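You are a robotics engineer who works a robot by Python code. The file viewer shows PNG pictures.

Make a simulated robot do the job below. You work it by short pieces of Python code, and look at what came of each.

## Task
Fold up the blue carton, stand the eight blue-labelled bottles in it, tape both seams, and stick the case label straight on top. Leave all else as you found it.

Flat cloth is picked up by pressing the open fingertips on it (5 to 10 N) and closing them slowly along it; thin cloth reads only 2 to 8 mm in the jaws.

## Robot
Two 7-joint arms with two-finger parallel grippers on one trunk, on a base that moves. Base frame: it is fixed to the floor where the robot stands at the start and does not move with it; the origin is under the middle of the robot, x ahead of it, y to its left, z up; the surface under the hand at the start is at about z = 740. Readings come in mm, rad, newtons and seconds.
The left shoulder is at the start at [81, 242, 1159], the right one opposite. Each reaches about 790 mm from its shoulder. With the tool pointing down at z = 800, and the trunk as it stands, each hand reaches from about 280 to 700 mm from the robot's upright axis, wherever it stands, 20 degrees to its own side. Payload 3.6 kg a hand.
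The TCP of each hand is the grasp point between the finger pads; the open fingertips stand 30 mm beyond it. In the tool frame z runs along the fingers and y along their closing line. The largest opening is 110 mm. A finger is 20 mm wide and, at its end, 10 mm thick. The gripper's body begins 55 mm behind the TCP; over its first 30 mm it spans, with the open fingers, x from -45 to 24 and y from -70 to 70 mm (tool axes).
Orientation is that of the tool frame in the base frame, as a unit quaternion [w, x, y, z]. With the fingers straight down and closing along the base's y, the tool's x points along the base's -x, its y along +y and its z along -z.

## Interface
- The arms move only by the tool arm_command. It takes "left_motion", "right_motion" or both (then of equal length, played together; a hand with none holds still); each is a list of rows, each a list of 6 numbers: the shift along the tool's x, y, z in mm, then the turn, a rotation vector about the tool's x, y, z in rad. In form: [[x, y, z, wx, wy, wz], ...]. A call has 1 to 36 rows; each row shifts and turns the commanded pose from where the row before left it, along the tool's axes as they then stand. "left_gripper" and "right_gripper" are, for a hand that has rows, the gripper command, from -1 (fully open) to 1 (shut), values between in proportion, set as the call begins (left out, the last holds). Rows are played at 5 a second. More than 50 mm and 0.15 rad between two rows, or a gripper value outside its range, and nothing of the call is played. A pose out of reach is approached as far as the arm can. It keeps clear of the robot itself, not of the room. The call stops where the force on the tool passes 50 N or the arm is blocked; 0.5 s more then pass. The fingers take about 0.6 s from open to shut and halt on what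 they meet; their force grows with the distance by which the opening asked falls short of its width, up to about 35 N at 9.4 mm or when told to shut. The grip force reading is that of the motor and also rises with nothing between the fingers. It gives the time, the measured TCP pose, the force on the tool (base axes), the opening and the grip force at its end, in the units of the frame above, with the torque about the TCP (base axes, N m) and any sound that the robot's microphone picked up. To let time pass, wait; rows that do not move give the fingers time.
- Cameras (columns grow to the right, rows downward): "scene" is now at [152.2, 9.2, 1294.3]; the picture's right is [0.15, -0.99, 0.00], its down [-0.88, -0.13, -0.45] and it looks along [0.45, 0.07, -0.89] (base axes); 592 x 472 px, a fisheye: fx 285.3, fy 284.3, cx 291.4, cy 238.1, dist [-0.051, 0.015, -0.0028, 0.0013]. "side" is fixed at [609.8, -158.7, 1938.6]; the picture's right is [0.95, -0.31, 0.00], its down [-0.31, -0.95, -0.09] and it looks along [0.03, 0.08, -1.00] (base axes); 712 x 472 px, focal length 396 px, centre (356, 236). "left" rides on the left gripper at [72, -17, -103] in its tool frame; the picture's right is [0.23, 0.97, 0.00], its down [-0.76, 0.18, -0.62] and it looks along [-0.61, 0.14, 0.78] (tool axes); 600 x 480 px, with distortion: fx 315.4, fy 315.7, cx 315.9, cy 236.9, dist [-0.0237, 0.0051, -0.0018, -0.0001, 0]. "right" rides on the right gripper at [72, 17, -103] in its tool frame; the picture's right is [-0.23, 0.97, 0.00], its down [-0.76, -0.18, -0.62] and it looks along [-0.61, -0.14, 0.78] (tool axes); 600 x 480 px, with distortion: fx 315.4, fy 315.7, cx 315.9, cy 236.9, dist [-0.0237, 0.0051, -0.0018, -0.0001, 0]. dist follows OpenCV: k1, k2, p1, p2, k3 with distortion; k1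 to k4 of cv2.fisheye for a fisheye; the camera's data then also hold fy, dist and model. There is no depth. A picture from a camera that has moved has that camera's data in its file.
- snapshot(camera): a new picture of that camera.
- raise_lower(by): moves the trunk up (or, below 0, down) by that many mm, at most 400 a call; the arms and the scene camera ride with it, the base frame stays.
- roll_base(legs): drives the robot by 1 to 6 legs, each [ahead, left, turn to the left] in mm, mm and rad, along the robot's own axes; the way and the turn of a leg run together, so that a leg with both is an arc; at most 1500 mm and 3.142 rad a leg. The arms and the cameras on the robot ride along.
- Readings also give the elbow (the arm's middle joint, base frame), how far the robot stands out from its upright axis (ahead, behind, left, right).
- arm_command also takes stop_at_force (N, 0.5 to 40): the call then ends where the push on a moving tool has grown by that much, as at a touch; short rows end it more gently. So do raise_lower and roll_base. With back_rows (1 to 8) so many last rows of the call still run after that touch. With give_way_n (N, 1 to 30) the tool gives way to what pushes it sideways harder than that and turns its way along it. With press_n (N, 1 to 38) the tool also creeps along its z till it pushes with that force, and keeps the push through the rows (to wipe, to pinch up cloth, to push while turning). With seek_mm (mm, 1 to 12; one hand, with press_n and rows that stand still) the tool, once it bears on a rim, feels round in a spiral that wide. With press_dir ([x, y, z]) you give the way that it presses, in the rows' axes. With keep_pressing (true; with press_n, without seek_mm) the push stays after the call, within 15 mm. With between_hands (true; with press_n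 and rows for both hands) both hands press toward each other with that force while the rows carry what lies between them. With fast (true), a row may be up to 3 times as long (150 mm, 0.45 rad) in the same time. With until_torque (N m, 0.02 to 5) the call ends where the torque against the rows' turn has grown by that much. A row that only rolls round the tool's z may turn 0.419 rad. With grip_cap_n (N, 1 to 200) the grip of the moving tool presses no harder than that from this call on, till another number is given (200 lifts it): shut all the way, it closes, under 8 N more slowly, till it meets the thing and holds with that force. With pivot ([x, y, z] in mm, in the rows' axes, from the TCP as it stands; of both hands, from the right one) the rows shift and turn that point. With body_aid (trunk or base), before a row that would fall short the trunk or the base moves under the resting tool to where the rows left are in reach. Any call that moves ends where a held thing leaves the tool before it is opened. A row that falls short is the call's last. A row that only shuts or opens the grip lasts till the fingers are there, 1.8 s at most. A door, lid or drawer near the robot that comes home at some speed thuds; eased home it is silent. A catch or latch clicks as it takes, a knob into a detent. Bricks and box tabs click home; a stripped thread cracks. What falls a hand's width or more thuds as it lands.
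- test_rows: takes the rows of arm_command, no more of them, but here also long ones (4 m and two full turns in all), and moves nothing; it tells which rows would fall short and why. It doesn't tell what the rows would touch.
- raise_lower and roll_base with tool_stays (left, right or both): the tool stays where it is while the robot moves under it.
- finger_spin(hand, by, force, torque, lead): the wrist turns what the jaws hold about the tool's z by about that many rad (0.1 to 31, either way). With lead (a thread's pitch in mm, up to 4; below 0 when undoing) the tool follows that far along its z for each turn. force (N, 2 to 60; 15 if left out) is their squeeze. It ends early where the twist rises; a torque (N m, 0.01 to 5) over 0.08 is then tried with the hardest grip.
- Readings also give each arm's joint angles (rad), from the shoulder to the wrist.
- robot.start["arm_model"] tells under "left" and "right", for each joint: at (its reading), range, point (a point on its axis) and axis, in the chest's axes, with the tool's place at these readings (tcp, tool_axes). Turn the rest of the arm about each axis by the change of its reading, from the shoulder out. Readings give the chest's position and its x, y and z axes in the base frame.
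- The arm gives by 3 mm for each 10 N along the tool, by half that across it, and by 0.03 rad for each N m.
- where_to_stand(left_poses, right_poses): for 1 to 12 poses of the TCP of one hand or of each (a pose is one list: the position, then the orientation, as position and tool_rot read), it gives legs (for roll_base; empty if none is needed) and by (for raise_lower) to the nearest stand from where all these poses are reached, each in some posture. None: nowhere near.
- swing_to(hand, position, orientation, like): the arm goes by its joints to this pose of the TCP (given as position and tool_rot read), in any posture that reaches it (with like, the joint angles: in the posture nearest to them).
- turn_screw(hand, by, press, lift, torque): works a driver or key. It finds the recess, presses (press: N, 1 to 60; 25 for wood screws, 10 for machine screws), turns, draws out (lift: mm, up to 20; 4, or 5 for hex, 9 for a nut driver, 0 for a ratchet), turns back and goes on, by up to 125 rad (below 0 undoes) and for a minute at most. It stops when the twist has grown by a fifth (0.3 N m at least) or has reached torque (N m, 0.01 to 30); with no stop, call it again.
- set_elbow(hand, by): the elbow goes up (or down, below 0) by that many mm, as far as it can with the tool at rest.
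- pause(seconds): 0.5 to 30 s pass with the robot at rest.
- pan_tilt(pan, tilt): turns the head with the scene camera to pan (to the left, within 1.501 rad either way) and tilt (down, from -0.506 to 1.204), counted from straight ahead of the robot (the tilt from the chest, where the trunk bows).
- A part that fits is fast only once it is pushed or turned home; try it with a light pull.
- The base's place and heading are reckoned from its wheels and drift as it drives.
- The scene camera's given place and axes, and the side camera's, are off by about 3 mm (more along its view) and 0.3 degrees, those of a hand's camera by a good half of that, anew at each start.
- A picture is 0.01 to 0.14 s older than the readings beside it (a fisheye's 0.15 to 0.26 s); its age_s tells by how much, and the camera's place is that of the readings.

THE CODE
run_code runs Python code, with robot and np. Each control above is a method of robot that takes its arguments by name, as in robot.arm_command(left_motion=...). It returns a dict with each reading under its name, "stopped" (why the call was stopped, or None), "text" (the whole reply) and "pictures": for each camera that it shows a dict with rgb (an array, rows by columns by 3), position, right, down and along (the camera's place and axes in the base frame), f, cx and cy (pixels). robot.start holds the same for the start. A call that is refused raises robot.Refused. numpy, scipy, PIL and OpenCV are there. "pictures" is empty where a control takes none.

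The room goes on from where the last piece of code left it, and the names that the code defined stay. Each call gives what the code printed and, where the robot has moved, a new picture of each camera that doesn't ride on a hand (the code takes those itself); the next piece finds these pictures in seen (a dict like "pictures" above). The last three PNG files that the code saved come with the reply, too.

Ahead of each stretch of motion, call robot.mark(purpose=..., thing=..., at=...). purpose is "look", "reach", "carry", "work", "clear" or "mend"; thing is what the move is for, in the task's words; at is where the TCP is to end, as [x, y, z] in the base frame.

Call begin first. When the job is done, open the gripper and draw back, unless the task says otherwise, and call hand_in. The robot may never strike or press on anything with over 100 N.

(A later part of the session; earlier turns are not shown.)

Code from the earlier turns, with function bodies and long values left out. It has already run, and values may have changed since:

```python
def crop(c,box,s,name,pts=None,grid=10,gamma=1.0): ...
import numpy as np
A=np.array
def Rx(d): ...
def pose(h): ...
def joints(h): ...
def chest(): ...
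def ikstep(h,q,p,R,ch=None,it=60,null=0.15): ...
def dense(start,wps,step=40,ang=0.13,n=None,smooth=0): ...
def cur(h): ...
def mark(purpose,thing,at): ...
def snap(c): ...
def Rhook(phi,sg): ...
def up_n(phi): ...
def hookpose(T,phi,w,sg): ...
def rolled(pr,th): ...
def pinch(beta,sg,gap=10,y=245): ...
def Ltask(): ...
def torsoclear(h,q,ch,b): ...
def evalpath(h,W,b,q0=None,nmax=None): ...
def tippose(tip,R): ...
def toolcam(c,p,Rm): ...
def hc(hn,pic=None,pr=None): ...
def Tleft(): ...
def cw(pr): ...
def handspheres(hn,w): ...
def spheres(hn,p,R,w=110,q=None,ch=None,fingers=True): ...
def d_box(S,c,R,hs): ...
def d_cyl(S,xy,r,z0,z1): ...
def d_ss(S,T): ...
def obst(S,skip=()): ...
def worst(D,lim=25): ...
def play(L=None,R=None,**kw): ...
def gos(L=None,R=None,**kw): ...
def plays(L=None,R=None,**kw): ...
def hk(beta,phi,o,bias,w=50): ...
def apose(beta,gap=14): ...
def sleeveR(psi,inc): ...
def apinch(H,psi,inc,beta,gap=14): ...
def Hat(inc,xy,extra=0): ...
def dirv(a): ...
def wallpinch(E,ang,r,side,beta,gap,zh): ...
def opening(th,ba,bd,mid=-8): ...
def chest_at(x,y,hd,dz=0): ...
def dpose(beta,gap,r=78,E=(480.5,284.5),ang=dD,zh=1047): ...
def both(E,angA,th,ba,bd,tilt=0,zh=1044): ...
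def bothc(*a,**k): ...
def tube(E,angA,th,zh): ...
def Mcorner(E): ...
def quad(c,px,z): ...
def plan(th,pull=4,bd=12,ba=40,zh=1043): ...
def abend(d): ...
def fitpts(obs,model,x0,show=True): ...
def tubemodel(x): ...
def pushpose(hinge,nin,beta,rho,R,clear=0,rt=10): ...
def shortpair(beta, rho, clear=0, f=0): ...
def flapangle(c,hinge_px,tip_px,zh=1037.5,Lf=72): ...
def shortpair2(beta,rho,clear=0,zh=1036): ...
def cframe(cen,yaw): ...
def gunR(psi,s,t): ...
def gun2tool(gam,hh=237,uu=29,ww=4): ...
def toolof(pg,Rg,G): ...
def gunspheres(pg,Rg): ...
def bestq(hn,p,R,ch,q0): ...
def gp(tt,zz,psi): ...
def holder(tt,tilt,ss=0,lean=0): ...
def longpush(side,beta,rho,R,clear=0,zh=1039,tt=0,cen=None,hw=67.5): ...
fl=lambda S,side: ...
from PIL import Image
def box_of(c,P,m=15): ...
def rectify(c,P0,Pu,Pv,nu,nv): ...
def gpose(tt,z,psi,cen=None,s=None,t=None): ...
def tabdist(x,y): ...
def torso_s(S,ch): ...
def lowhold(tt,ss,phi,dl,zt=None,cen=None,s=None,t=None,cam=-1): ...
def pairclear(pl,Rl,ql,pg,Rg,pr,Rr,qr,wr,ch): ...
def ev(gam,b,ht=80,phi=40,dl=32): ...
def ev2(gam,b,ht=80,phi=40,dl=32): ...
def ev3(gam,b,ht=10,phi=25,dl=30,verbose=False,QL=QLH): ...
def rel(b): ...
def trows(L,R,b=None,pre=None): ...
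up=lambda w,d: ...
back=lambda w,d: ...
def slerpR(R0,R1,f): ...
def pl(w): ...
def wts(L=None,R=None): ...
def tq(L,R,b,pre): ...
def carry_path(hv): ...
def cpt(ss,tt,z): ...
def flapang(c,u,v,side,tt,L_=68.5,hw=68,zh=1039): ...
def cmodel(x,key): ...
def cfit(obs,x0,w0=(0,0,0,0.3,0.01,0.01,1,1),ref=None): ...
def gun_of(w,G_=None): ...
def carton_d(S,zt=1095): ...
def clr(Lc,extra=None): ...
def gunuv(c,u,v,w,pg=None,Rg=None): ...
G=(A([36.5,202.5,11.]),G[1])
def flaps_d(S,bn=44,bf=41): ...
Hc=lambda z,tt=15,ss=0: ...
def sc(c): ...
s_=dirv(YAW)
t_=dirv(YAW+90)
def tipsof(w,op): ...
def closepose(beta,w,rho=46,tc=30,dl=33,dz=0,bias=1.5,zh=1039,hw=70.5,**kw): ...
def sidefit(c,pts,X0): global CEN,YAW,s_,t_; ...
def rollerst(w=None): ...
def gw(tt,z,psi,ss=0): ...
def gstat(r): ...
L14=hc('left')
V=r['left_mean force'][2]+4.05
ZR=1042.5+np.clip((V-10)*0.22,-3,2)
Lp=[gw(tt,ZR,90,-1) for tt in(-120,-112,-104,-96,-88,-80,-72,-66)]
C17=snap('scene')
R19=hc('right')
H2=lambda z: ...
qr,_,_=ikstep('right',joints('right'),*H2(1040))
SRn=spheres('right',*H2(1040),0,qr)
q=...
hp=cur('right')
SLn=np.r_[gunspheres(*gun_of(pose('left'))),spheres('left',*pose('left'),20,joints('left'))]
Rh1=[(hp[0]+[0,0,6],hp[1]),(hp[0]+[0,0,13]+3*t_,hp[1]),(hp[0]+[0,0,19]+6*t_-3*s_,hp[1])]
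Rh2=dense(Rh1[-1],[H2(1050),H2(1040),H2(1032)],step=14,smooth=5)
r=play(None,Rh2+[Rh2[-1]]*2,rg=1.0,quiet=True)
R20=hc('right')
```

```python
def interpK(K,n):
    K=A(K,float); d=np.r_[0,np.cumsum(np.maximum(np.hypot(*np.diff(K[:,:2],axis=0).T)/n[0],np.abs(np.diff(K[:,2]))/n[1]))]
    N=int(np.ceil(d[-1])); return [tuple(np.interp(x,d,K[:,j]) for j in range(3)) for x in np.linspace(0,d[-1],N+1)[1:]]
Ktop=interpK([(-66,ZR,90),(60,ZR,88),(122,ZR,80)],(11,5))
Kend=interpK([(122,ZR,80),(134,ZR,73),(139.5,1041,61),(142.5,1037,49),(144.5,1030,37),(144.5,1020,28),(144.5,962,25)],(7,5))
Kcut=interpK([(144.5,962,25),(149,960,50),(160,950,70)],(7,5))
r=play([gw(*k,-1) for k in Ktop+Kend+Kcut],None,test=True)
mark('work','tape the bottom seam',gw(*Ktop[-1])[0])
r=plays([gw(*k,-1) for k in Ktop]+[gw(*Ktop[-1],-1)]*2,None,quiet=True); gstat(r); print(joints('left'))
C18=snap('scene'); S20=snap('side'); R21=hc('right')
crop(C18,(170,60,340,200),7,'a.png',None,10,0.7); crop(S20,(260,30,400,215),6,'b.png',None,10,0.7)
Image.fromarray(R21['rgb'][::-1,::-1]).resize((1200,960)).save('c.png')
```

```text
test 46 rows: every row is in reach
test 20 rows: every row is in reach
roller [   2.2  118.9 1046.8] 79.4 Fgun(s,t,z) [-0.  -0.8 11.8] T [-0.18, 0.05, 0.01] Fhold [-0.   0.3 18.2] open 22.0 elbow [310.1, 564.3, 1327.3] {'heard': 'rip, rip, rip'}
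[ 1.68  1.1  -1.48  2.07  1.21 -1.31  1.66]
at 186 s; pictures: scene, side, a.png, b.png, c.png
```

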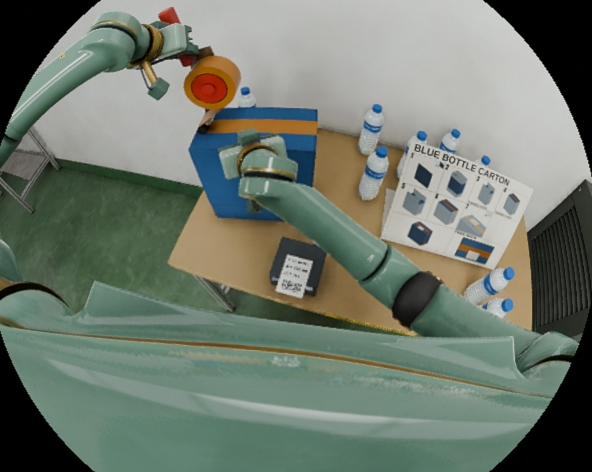

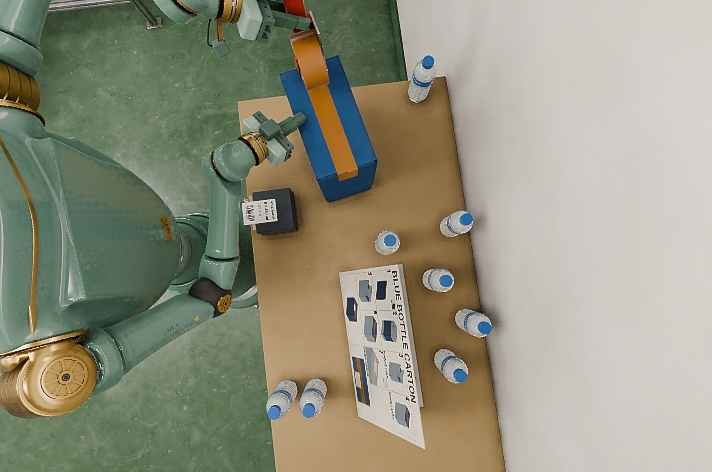

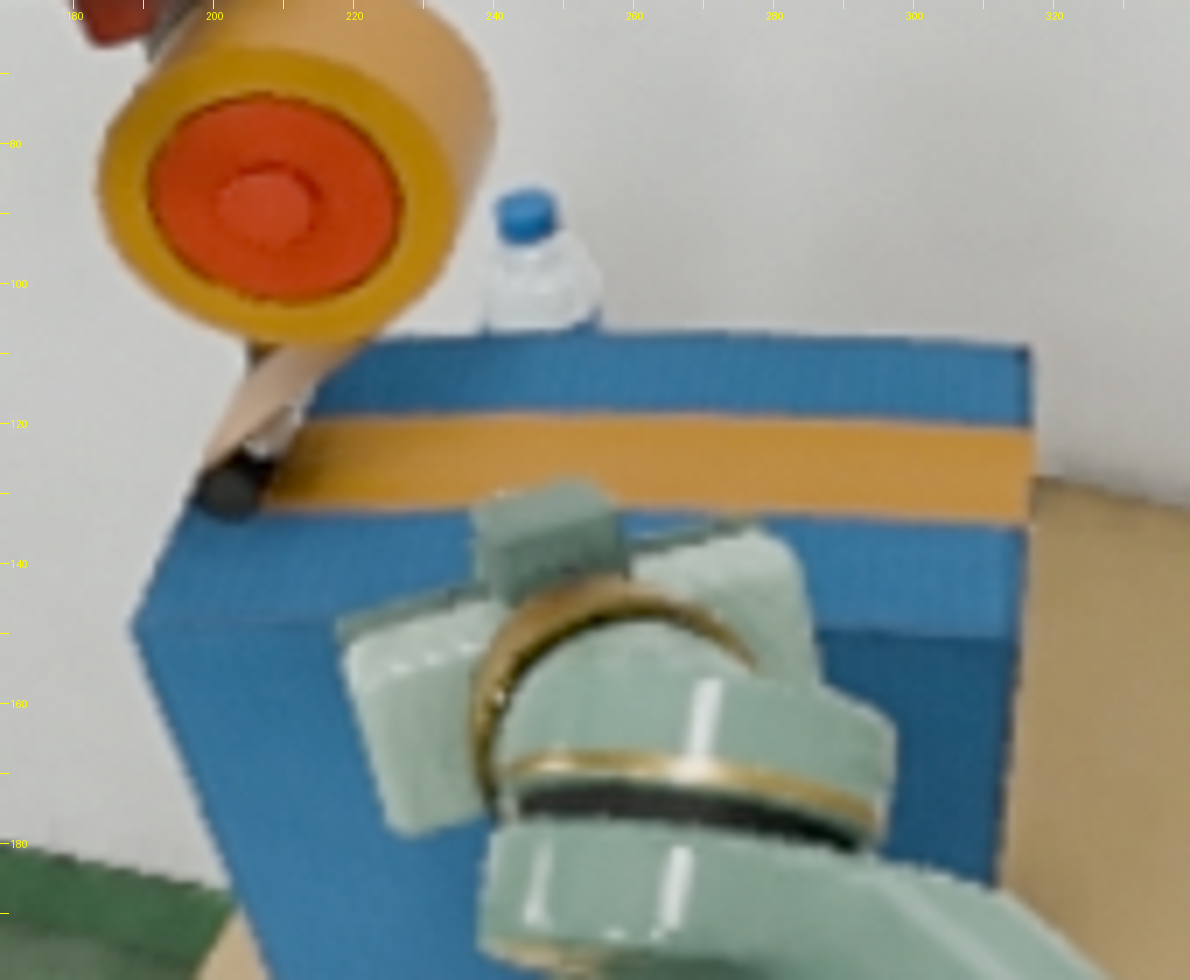

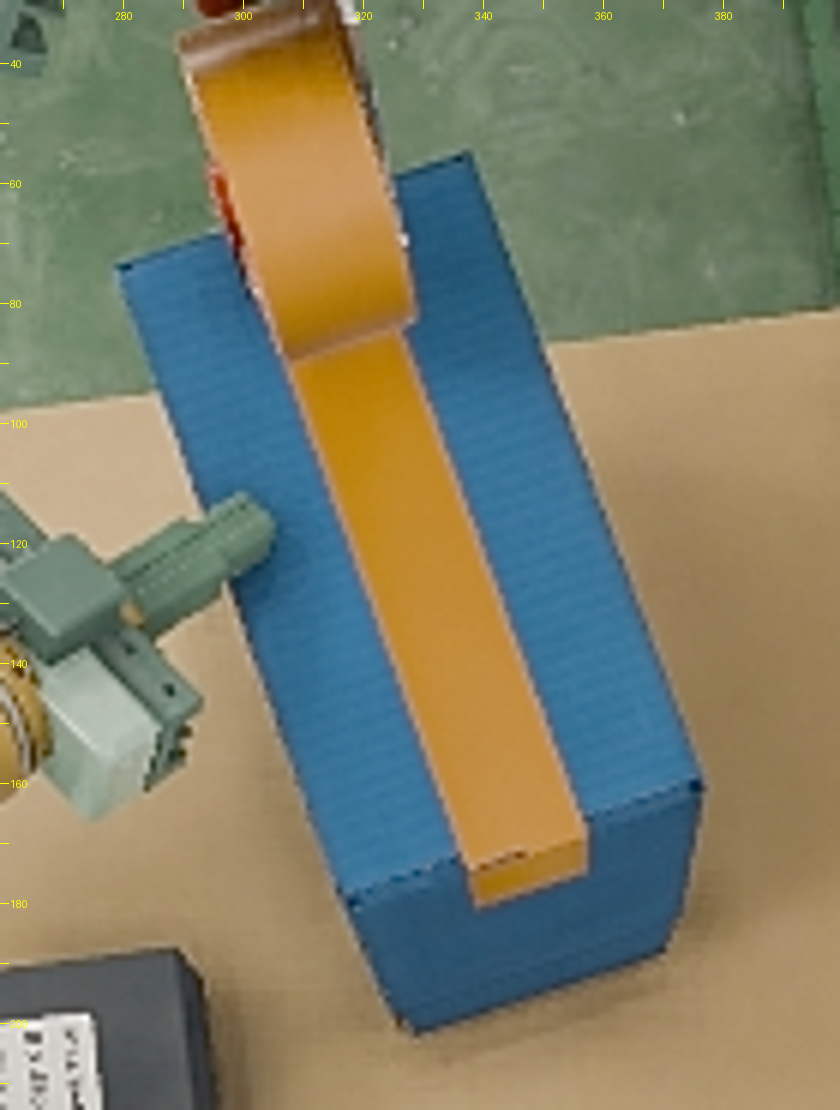

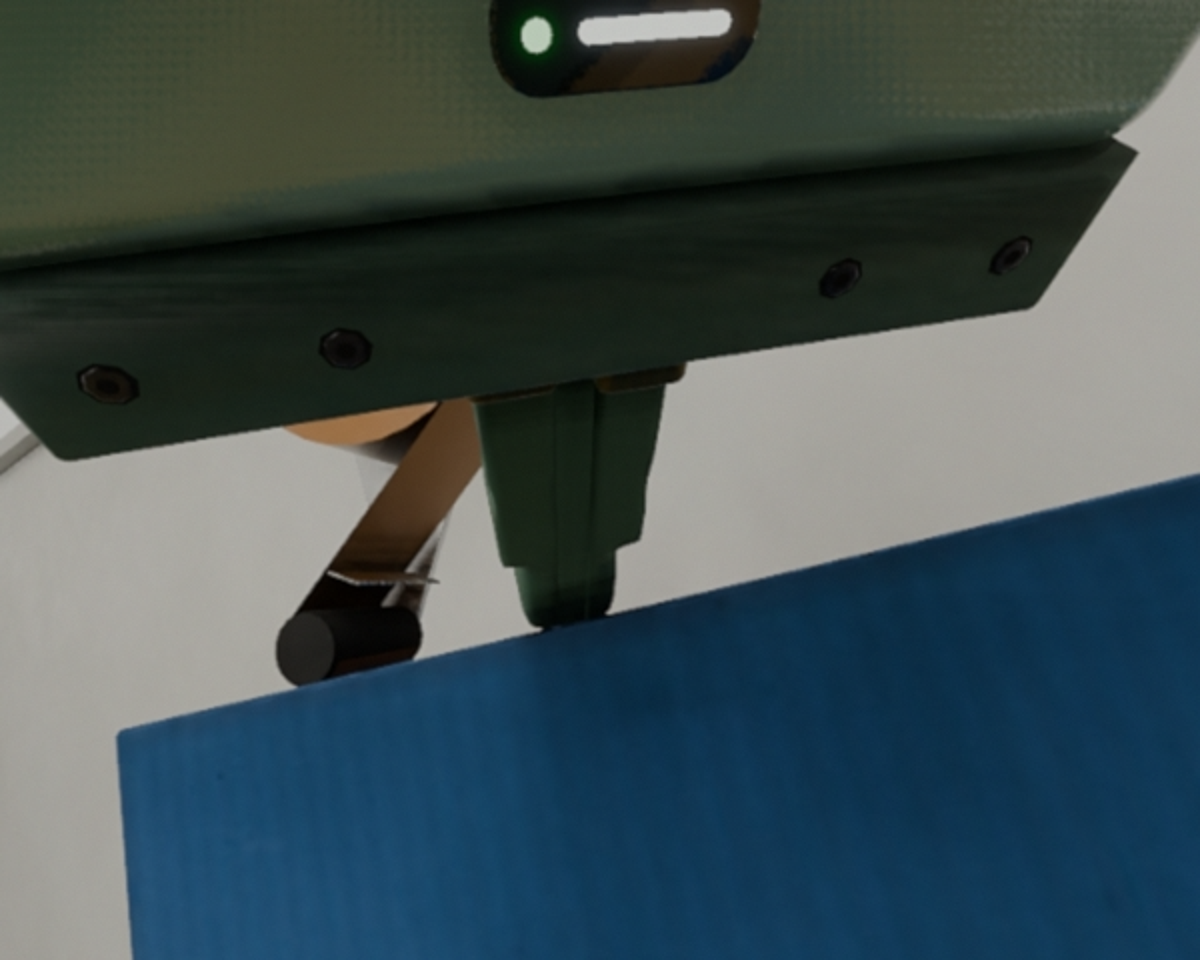

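```python
Kc=interpK([(122,ZR,80),(134,ZR,73),(139.5,1041,61),(142.5,1037,49),(144,1030,37),(144,1020,28)],(6,5))
mark('work','tape the bottom seam',gw(144,962,25)[0])
r=plays([gw(*k,-1) for k in Kc]+[gw(*Kc[-1],-1)]*2,None,quiet=True,stop_at_force=25); gstat(r); print(joints('left'),r['stopped'])
C18=snap('scene'); S20=snap('side'); R21=hc('right')
crop(C18,(110,70,280,210),7,'a.png',None,10,0.7); crop(S20,(260,0,400,130),8,'b.png',None,10,0.7)
Image.fromarray(R21['rgb'][::-1,::-1]).resize((1200,960)).save('c.png')
```

```text
test 14 rows: every row is in reach
roller [   2.5  140.2 1025.9] 26.6 Fgun(s,t,z) [ 0.6 -0.3  8.7] T [-1.1, -0.2, 0.17] Fhold [ 0.2 -0.1 18.8] open 24.7 elbow [198.0, 610.2, 1256.4] {'heard': 'rip'}
[ 0.52  1.4  -0.67  1.57  2.91 -0.44 -0.18] None
at 196 s; pictures: scene, side, a.png, b.png, c.png
```

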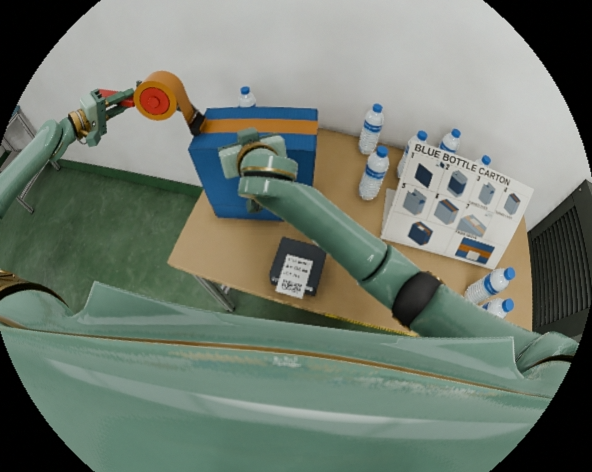

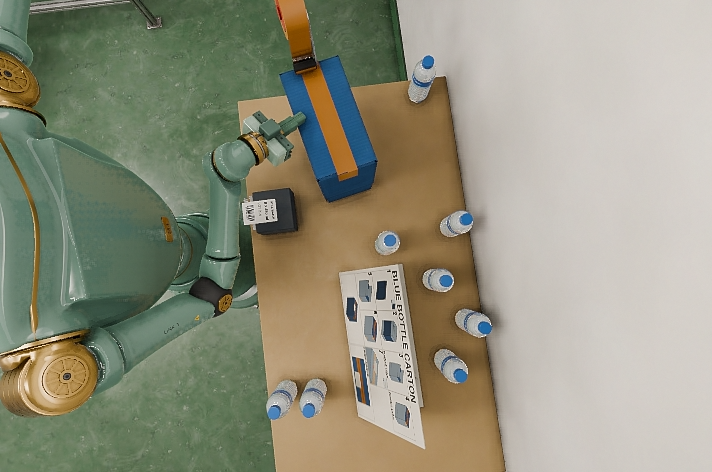

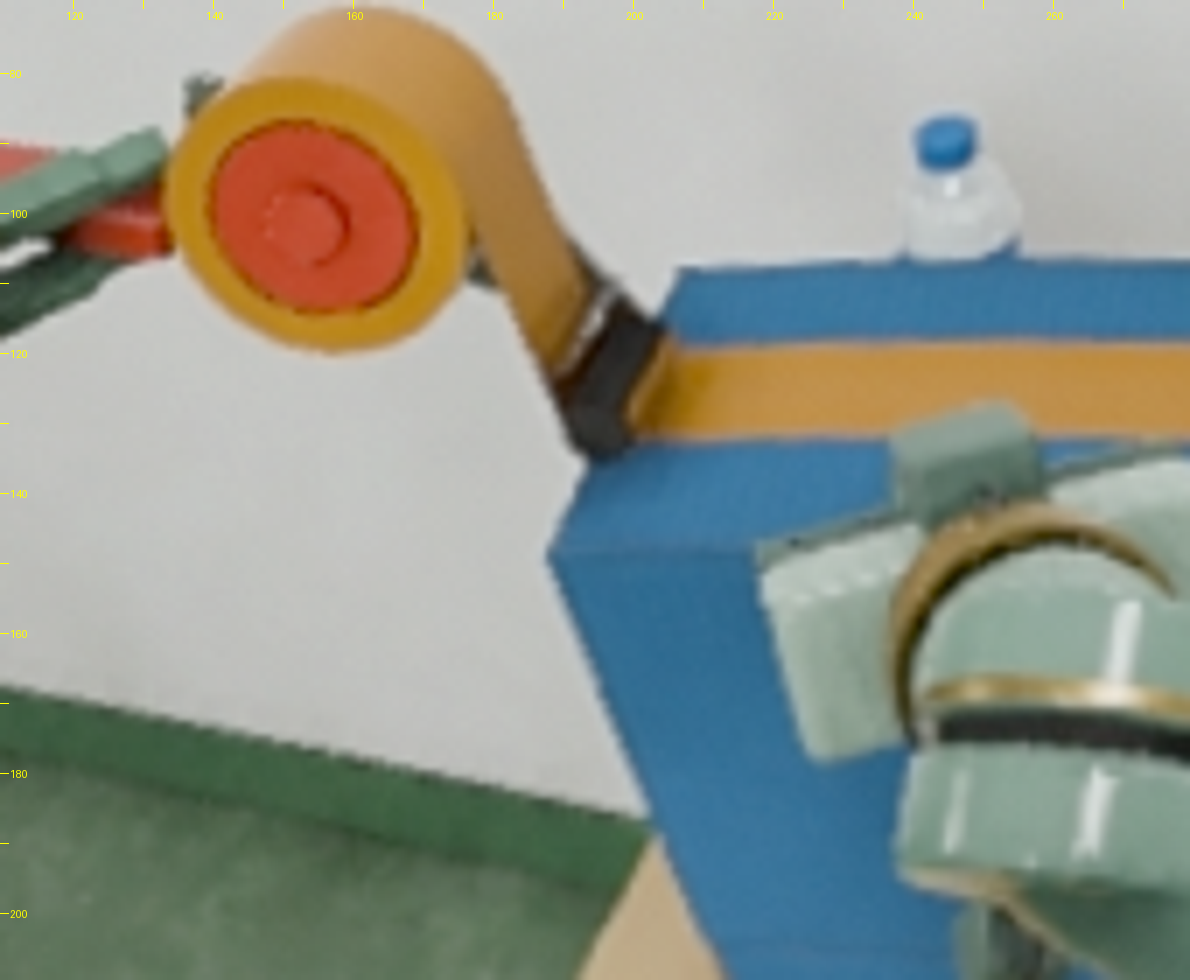

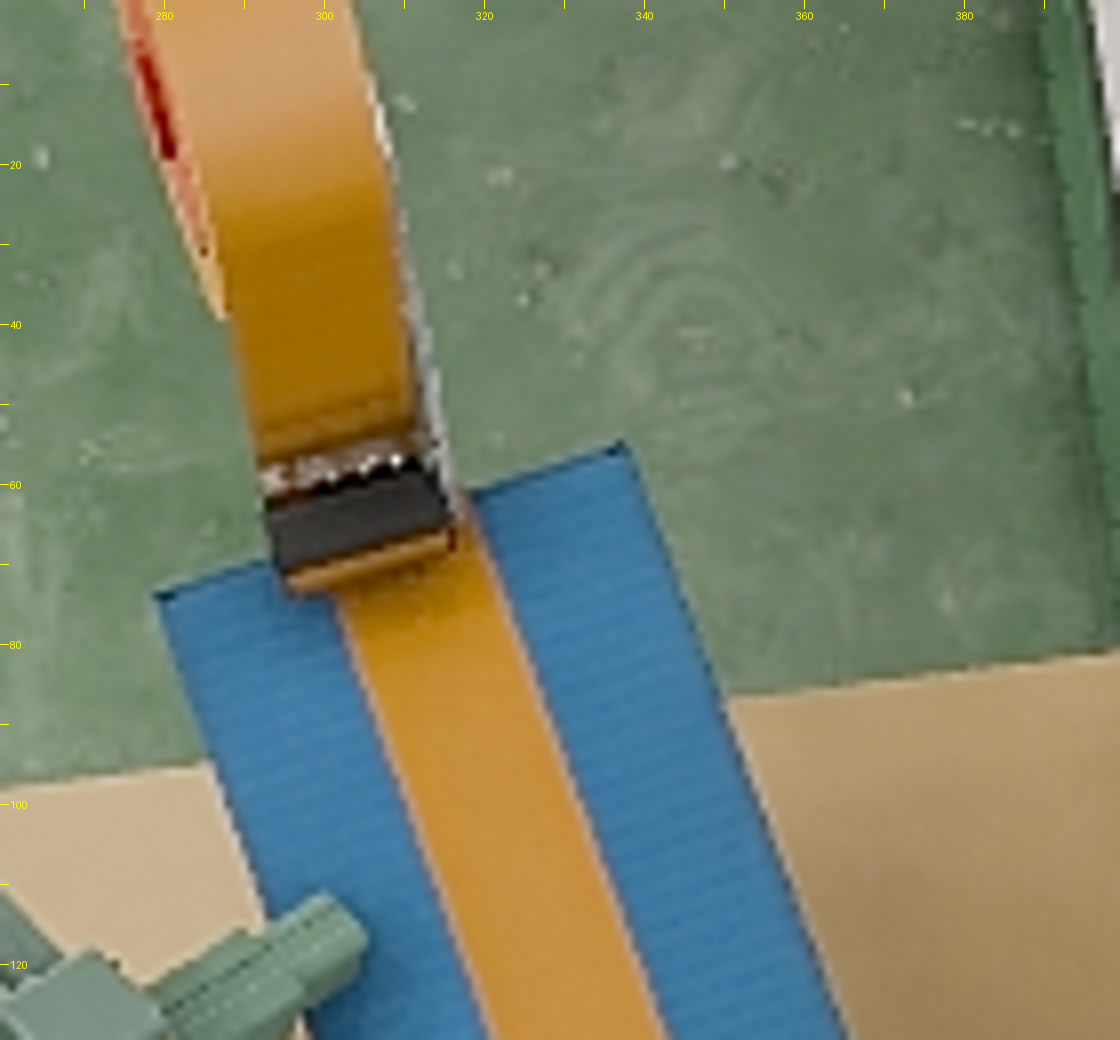

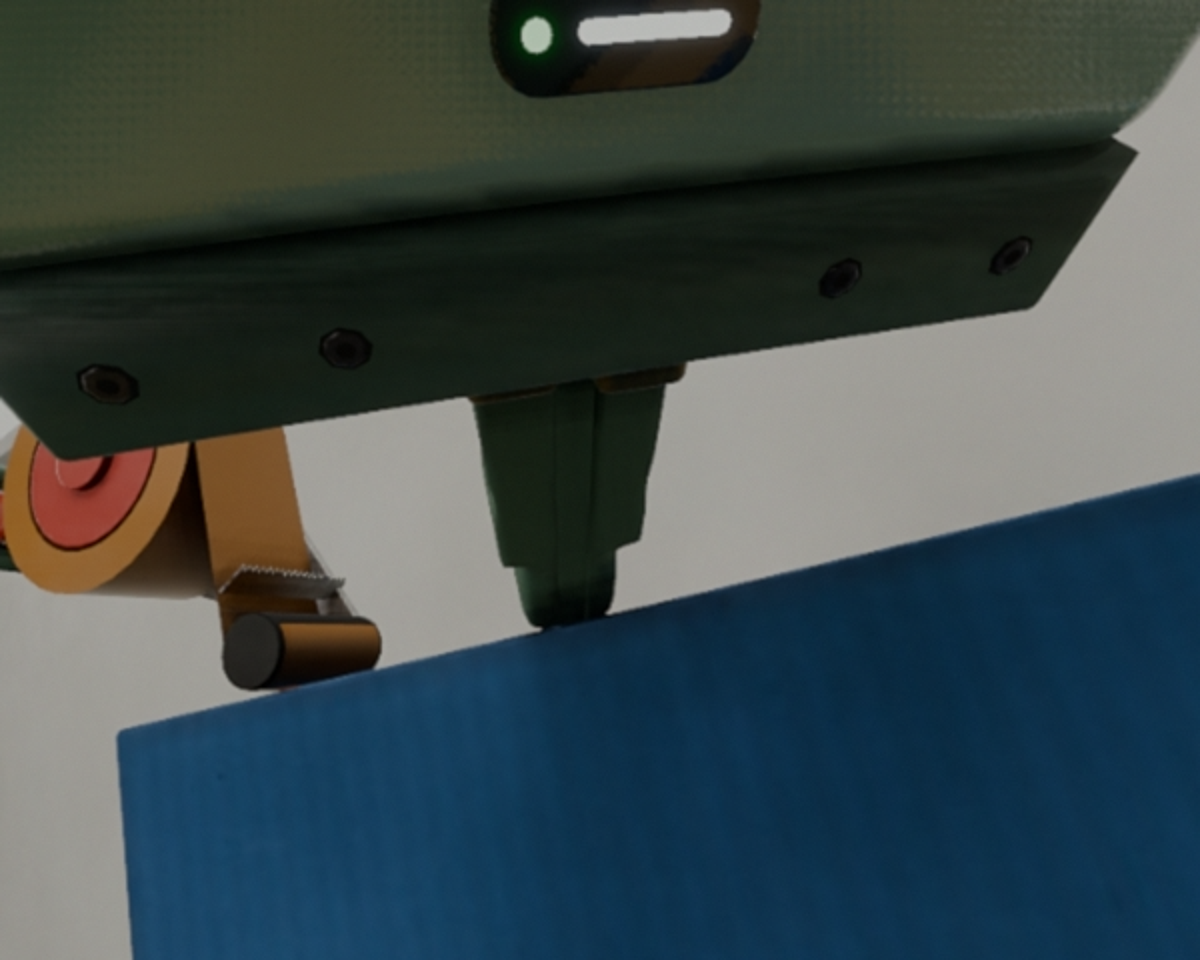

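```python
Kc=[(145,1028,28),(146,1036,28),(149,1037,28),(152,1033,28),(152,1028,28),(149,1025,28),(145,1024,28)]
r=plays([gw(*k,-1) for k in Kc]+[gw(*Kc[-1],-1)]*2,None,quiet=True); gstat(r); print(joints('left'),r['stopped'])
C18=snap('scene'); S20=snap('side'); L16=hc('left')
pg,Rg=gun_of(pose('left')); GP=[pg+Rg@A(v,float) for v in[(0,0,25),(0,0,-25),(26,11.3,25),(26,11.3,-25)]]
crop(C18,(140,80,240,170),11,'a.png',GP,10,0.7); crop(sc(S20),(270,20,360,100),12,'b.png',GP,10,0.7)
Image.fromarray(np.hstack([L14['rgb'][:300,100:500],L16['rgb'][:300,100:500]])).resize((1600,600)).save('c.png')
```

```text
test 9 rows: every row is in reach
roller [   0.6  151.2 1019.4] 29.1 Fgun(s,t,z) [-0.1  4.1  0.2] T [0.83, 0.08, 0.13] Fhold [-0.4  0.3 19.6] open 21.7 elbow [191.9, 607.6, 1249.9] {'heard': 'rip'}
[ 0.36  1.38 -0.45  1.58  2.67 -0.47  0.02] None
at 198 s; pictures: scene, side, a.png, b.png, c.png
```

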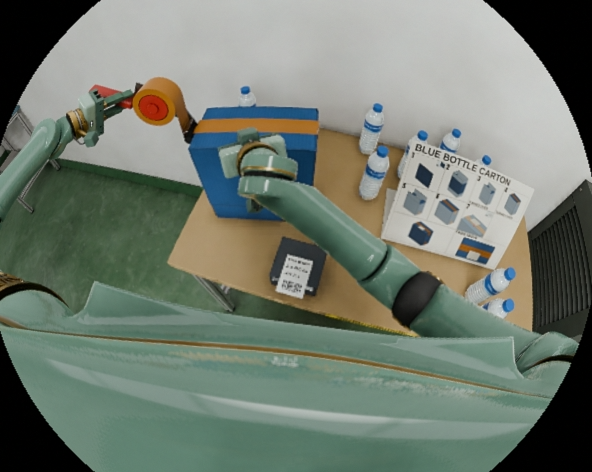

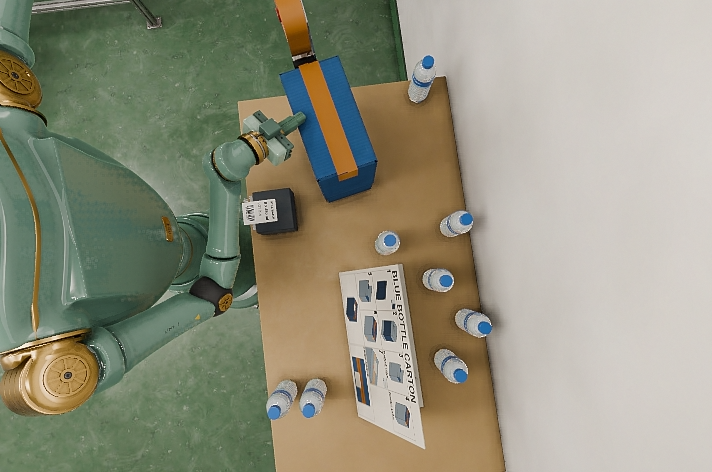

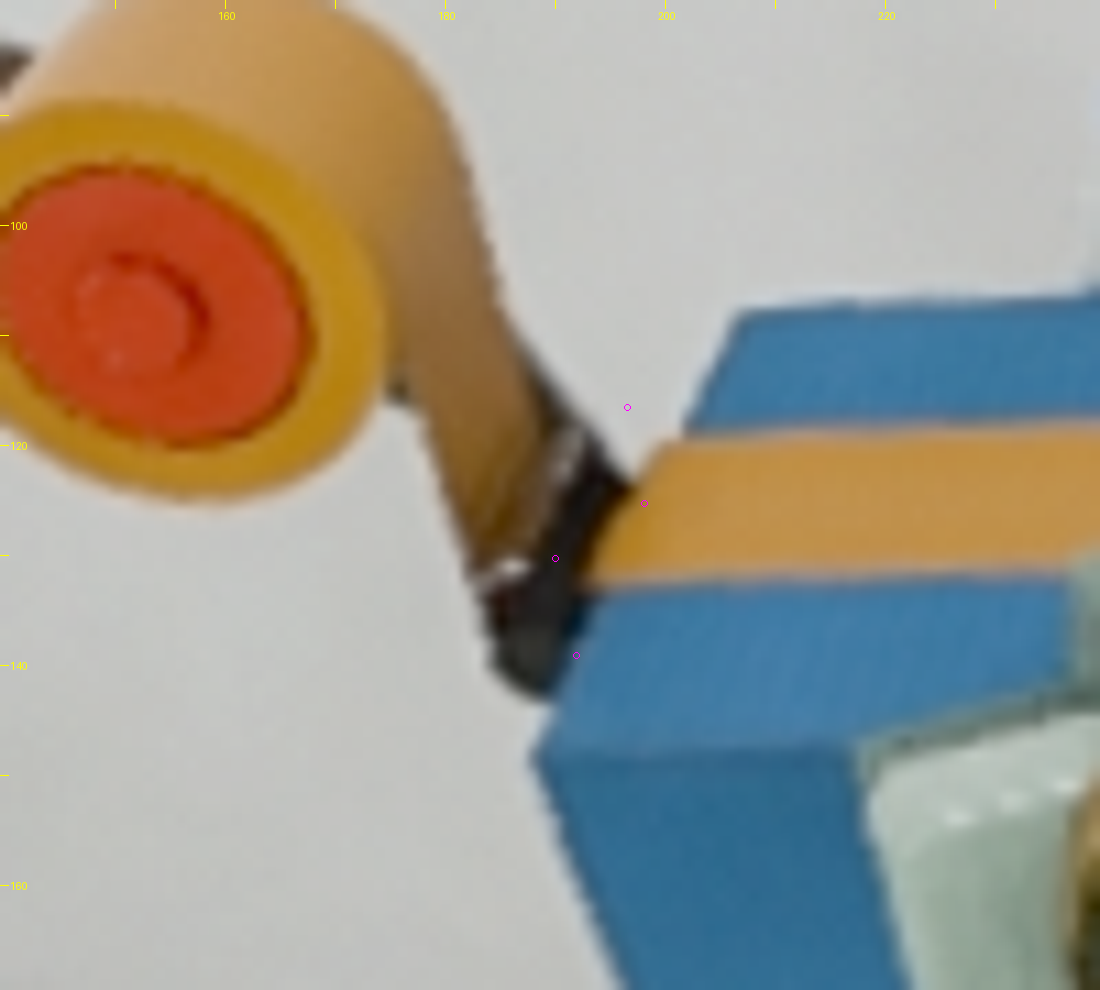

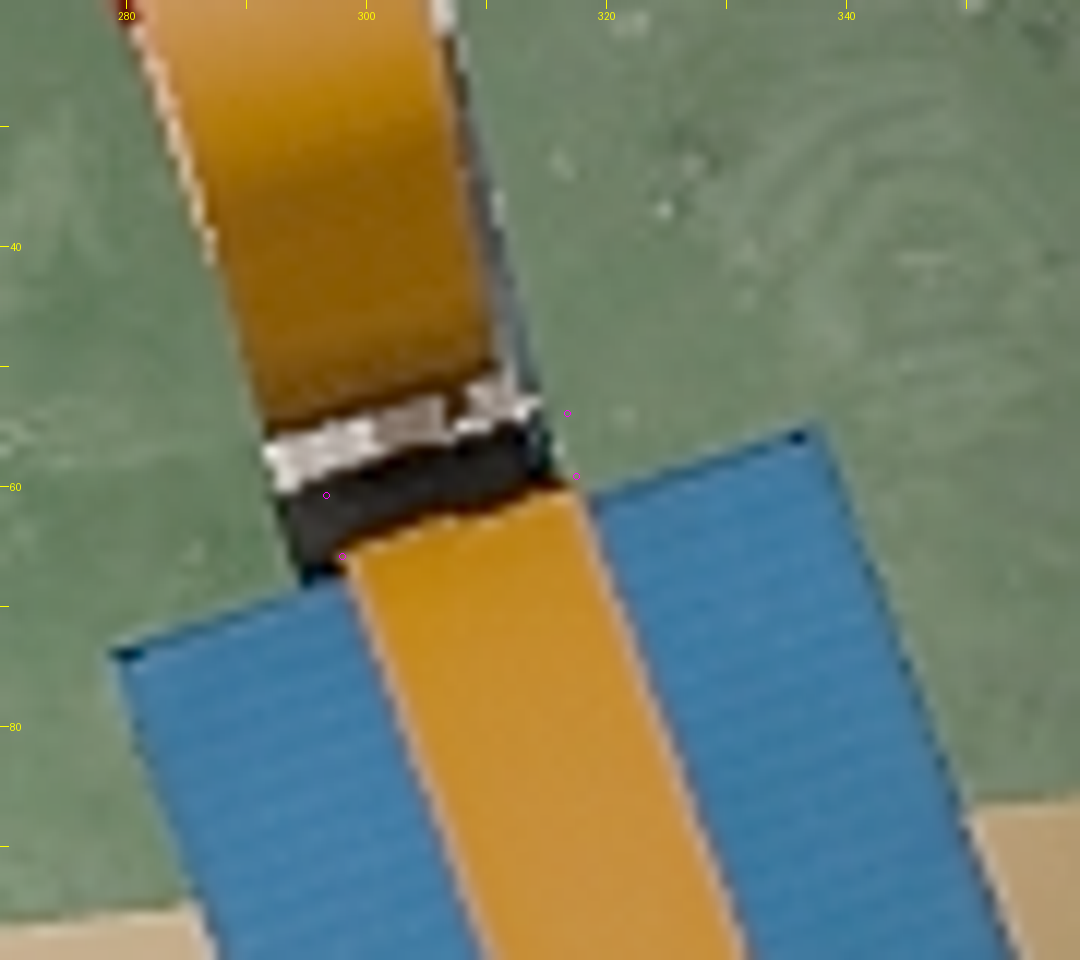

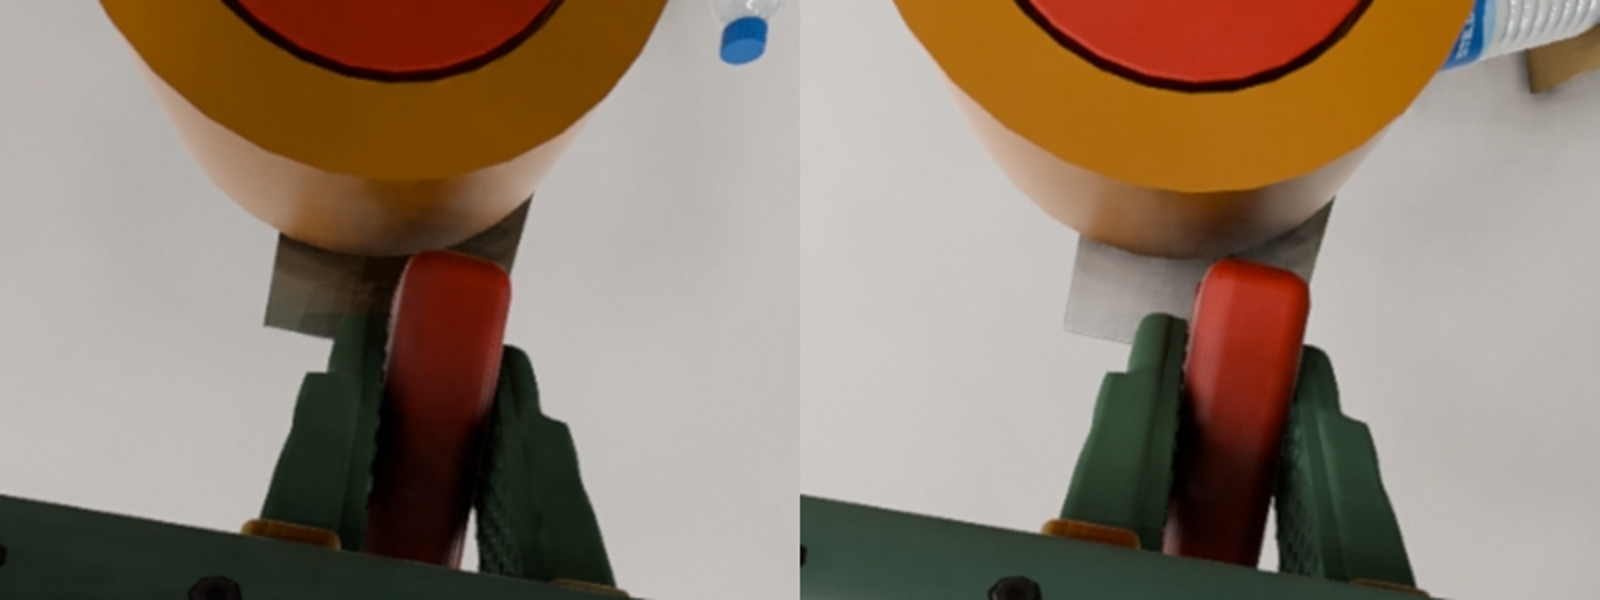

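```python
def turnG(G_,deg,shift=(0,0,0)):
    # gun turned about the closing axis at the grasp so that the roller moves toward +w
    return (G_[0]+A(shift,float),Rx(deg)@G_[1])
G_old=G; G=turnG(G,2.2)
print(rollerst())
Kc=[(147,1023,27.5),(146,1021,27)]+interpK([(145,1021,27),(144,1008,25),(144,964,24)],(7,5))
r=plays([gw(*k,-0.5) for k in Kc]+[gw(*Kc[-1],-0.5)]*2,None,quiet=True); gstat(r); print(joints('left'),r['stopped'])
C18=snap('scene'); S20=snap('side'); R21=hc('right')
pg,Rg=gun_of(pose('left')); GP=[pg+Rg@A(v,float) for v in[(0,0,25),(0,0,-25),(26,11.3,25),(26,11.3,-25)]]
crop(C18,(140,90,240,180),11,'a.png',GP,10,0.7); crop(sc(S20),(270,20,360,100),12,'b.png',GP,10,0.7)
```

```text
(array([  -7.2,  151. , 1019.2]), 29.1)
test 13 rows: every row is in reach
roller [  3.1 150.6 959.4] 25.3 Fgun(s,t,z) [0.3 5.9 0.3] T [0.95, 0.1, -0.02] Fhold [ 0.2 -0.8 19.3] open 21.7 elbow [187.0, 578.7, 1163.7] {'heard': 'rip'}
[ 0.16  1.08 -0.16  1.45  2.49 -0.58  0.01] None
at 200 s; pictures: scene, side, a.png, b.png
```

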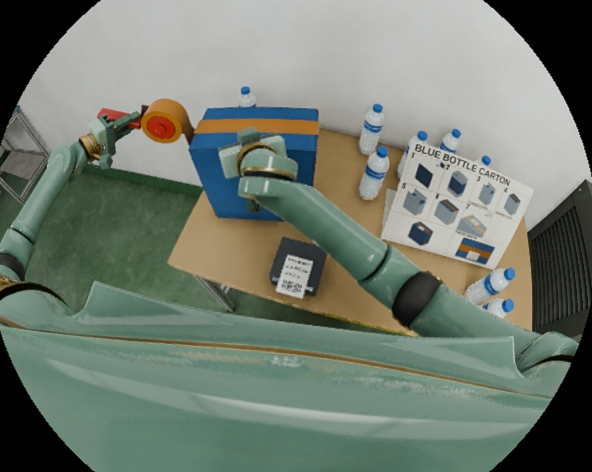

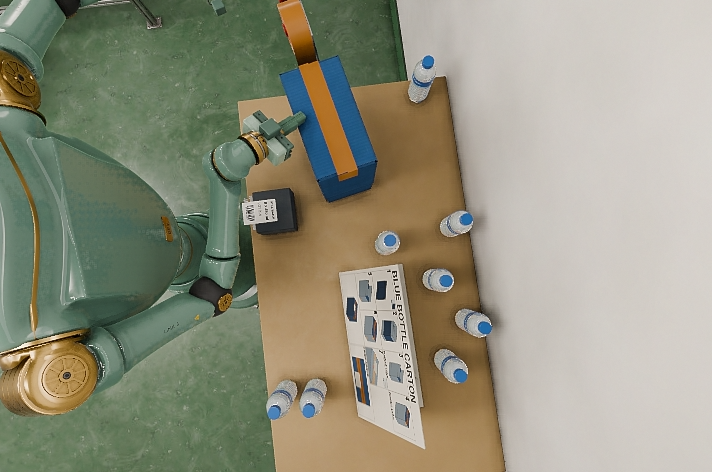

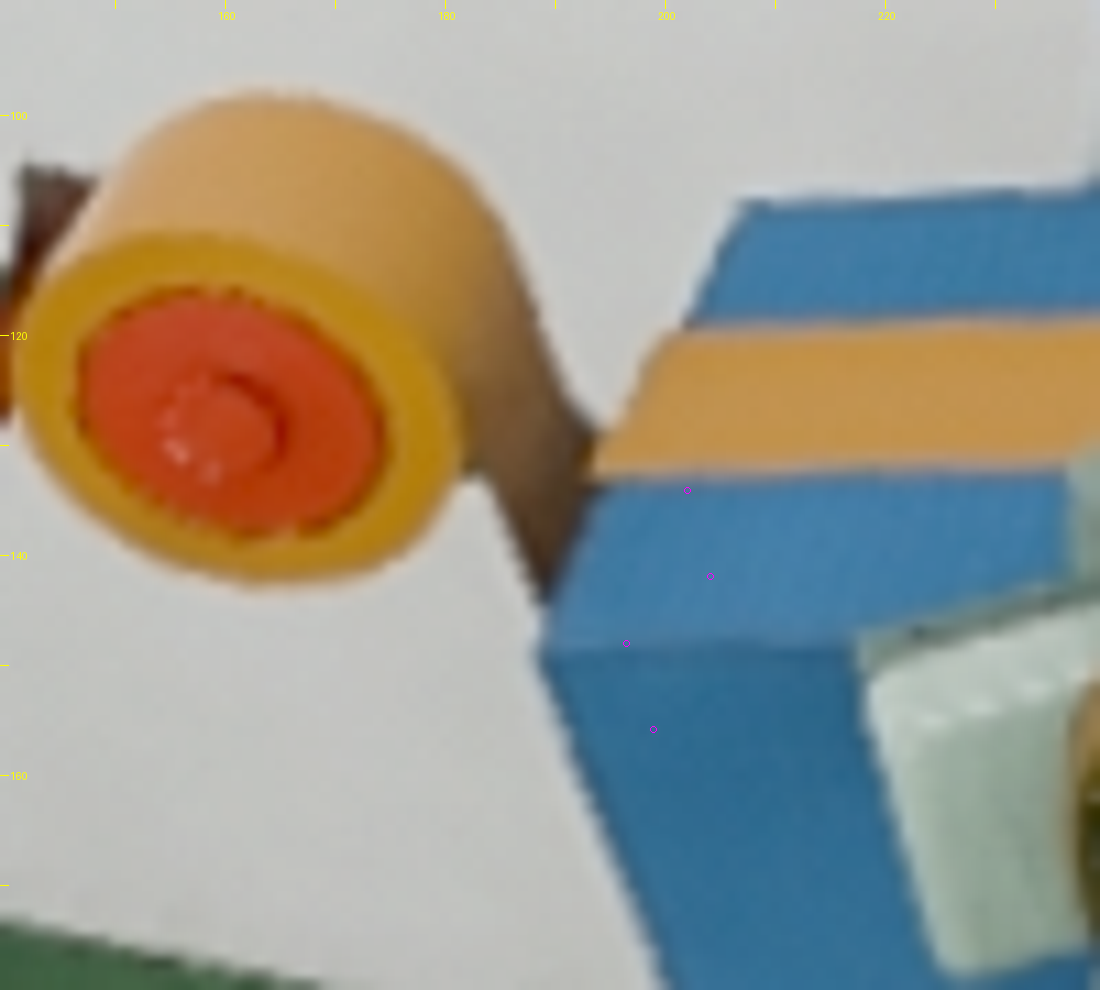

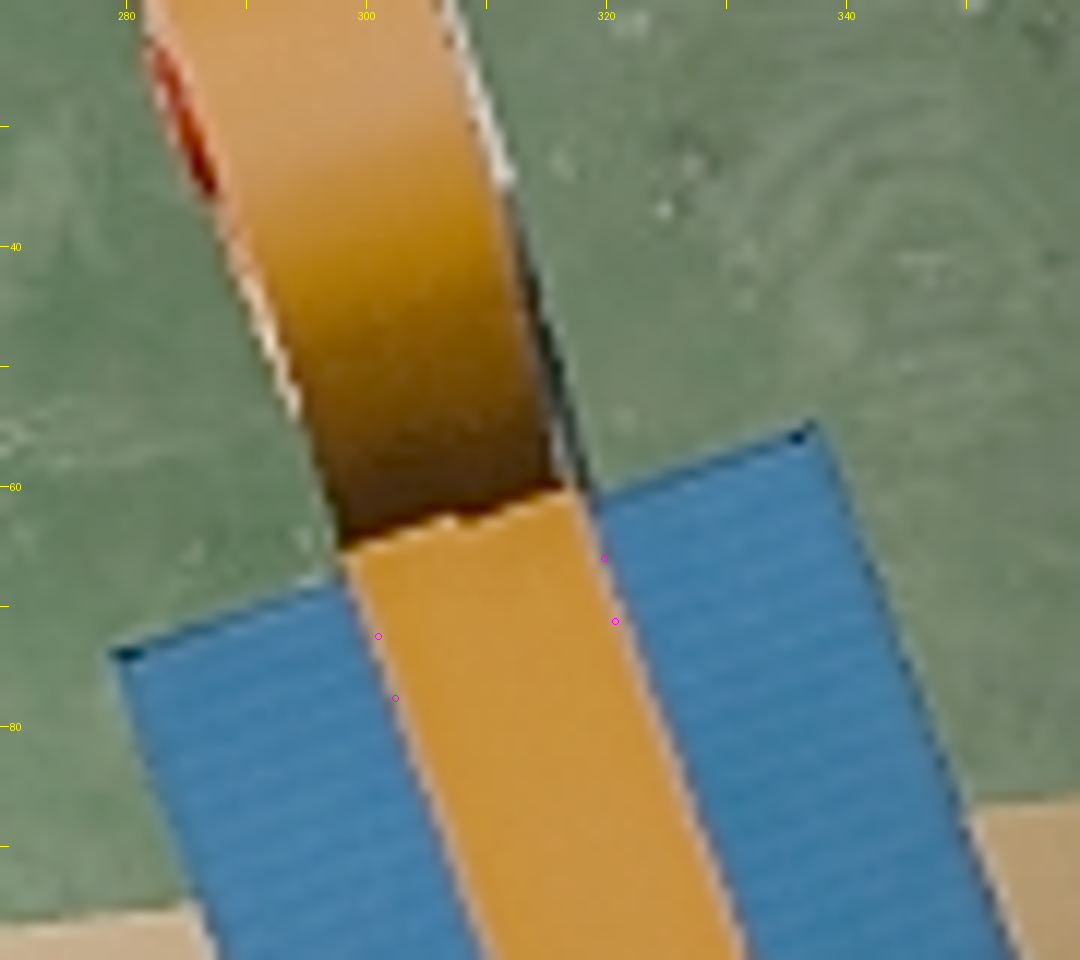

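```python
mark('work','cut the tape',gw(146,966,48)[0])
Kc=interpK([(144,964,24),(146,965,36),(146,966,47)],(7,3.5))
r=plays([gw(*k,-0.5) for k in Kc]+[gw(*Kc[-1],-0.5)]*2,None,quiet=True); gstat(r); print(joints('left'),r['stopped'])
C18=snap('scene'); S20=snap('side'); R21=hc('right')
pg,Rg=gun_of(pose('left')); GP=[pg+Rg@A(v,float) for v in[(0,0,25),(0,0,-25),(26,11.3,25),(26,11.3,-25)]]
crop(C18,(140,80,240,170),11,'a.png',GP,10,0.7); Image.fromarray(R21['rgb'][::-1,::-1]).resize((1200,960)).save('c.png')
```

```text
test 9 rows: every row is in reach
roller [  1.7 153.8 961.8] 48.2 Fgun(s,t,z) [0.5 5.8 0.8] T [0.94, 0.03, -0.02] Fhold [-0.3 -0.6 19.3] open 21.7 elbow [198.5, 607.2, 1260.0] {}
[ 0.64  1.4  -0.77  1.81  1.38 -0.31  0.98] None
at 202 s; pictures: scene, side, a.png, c.png
```

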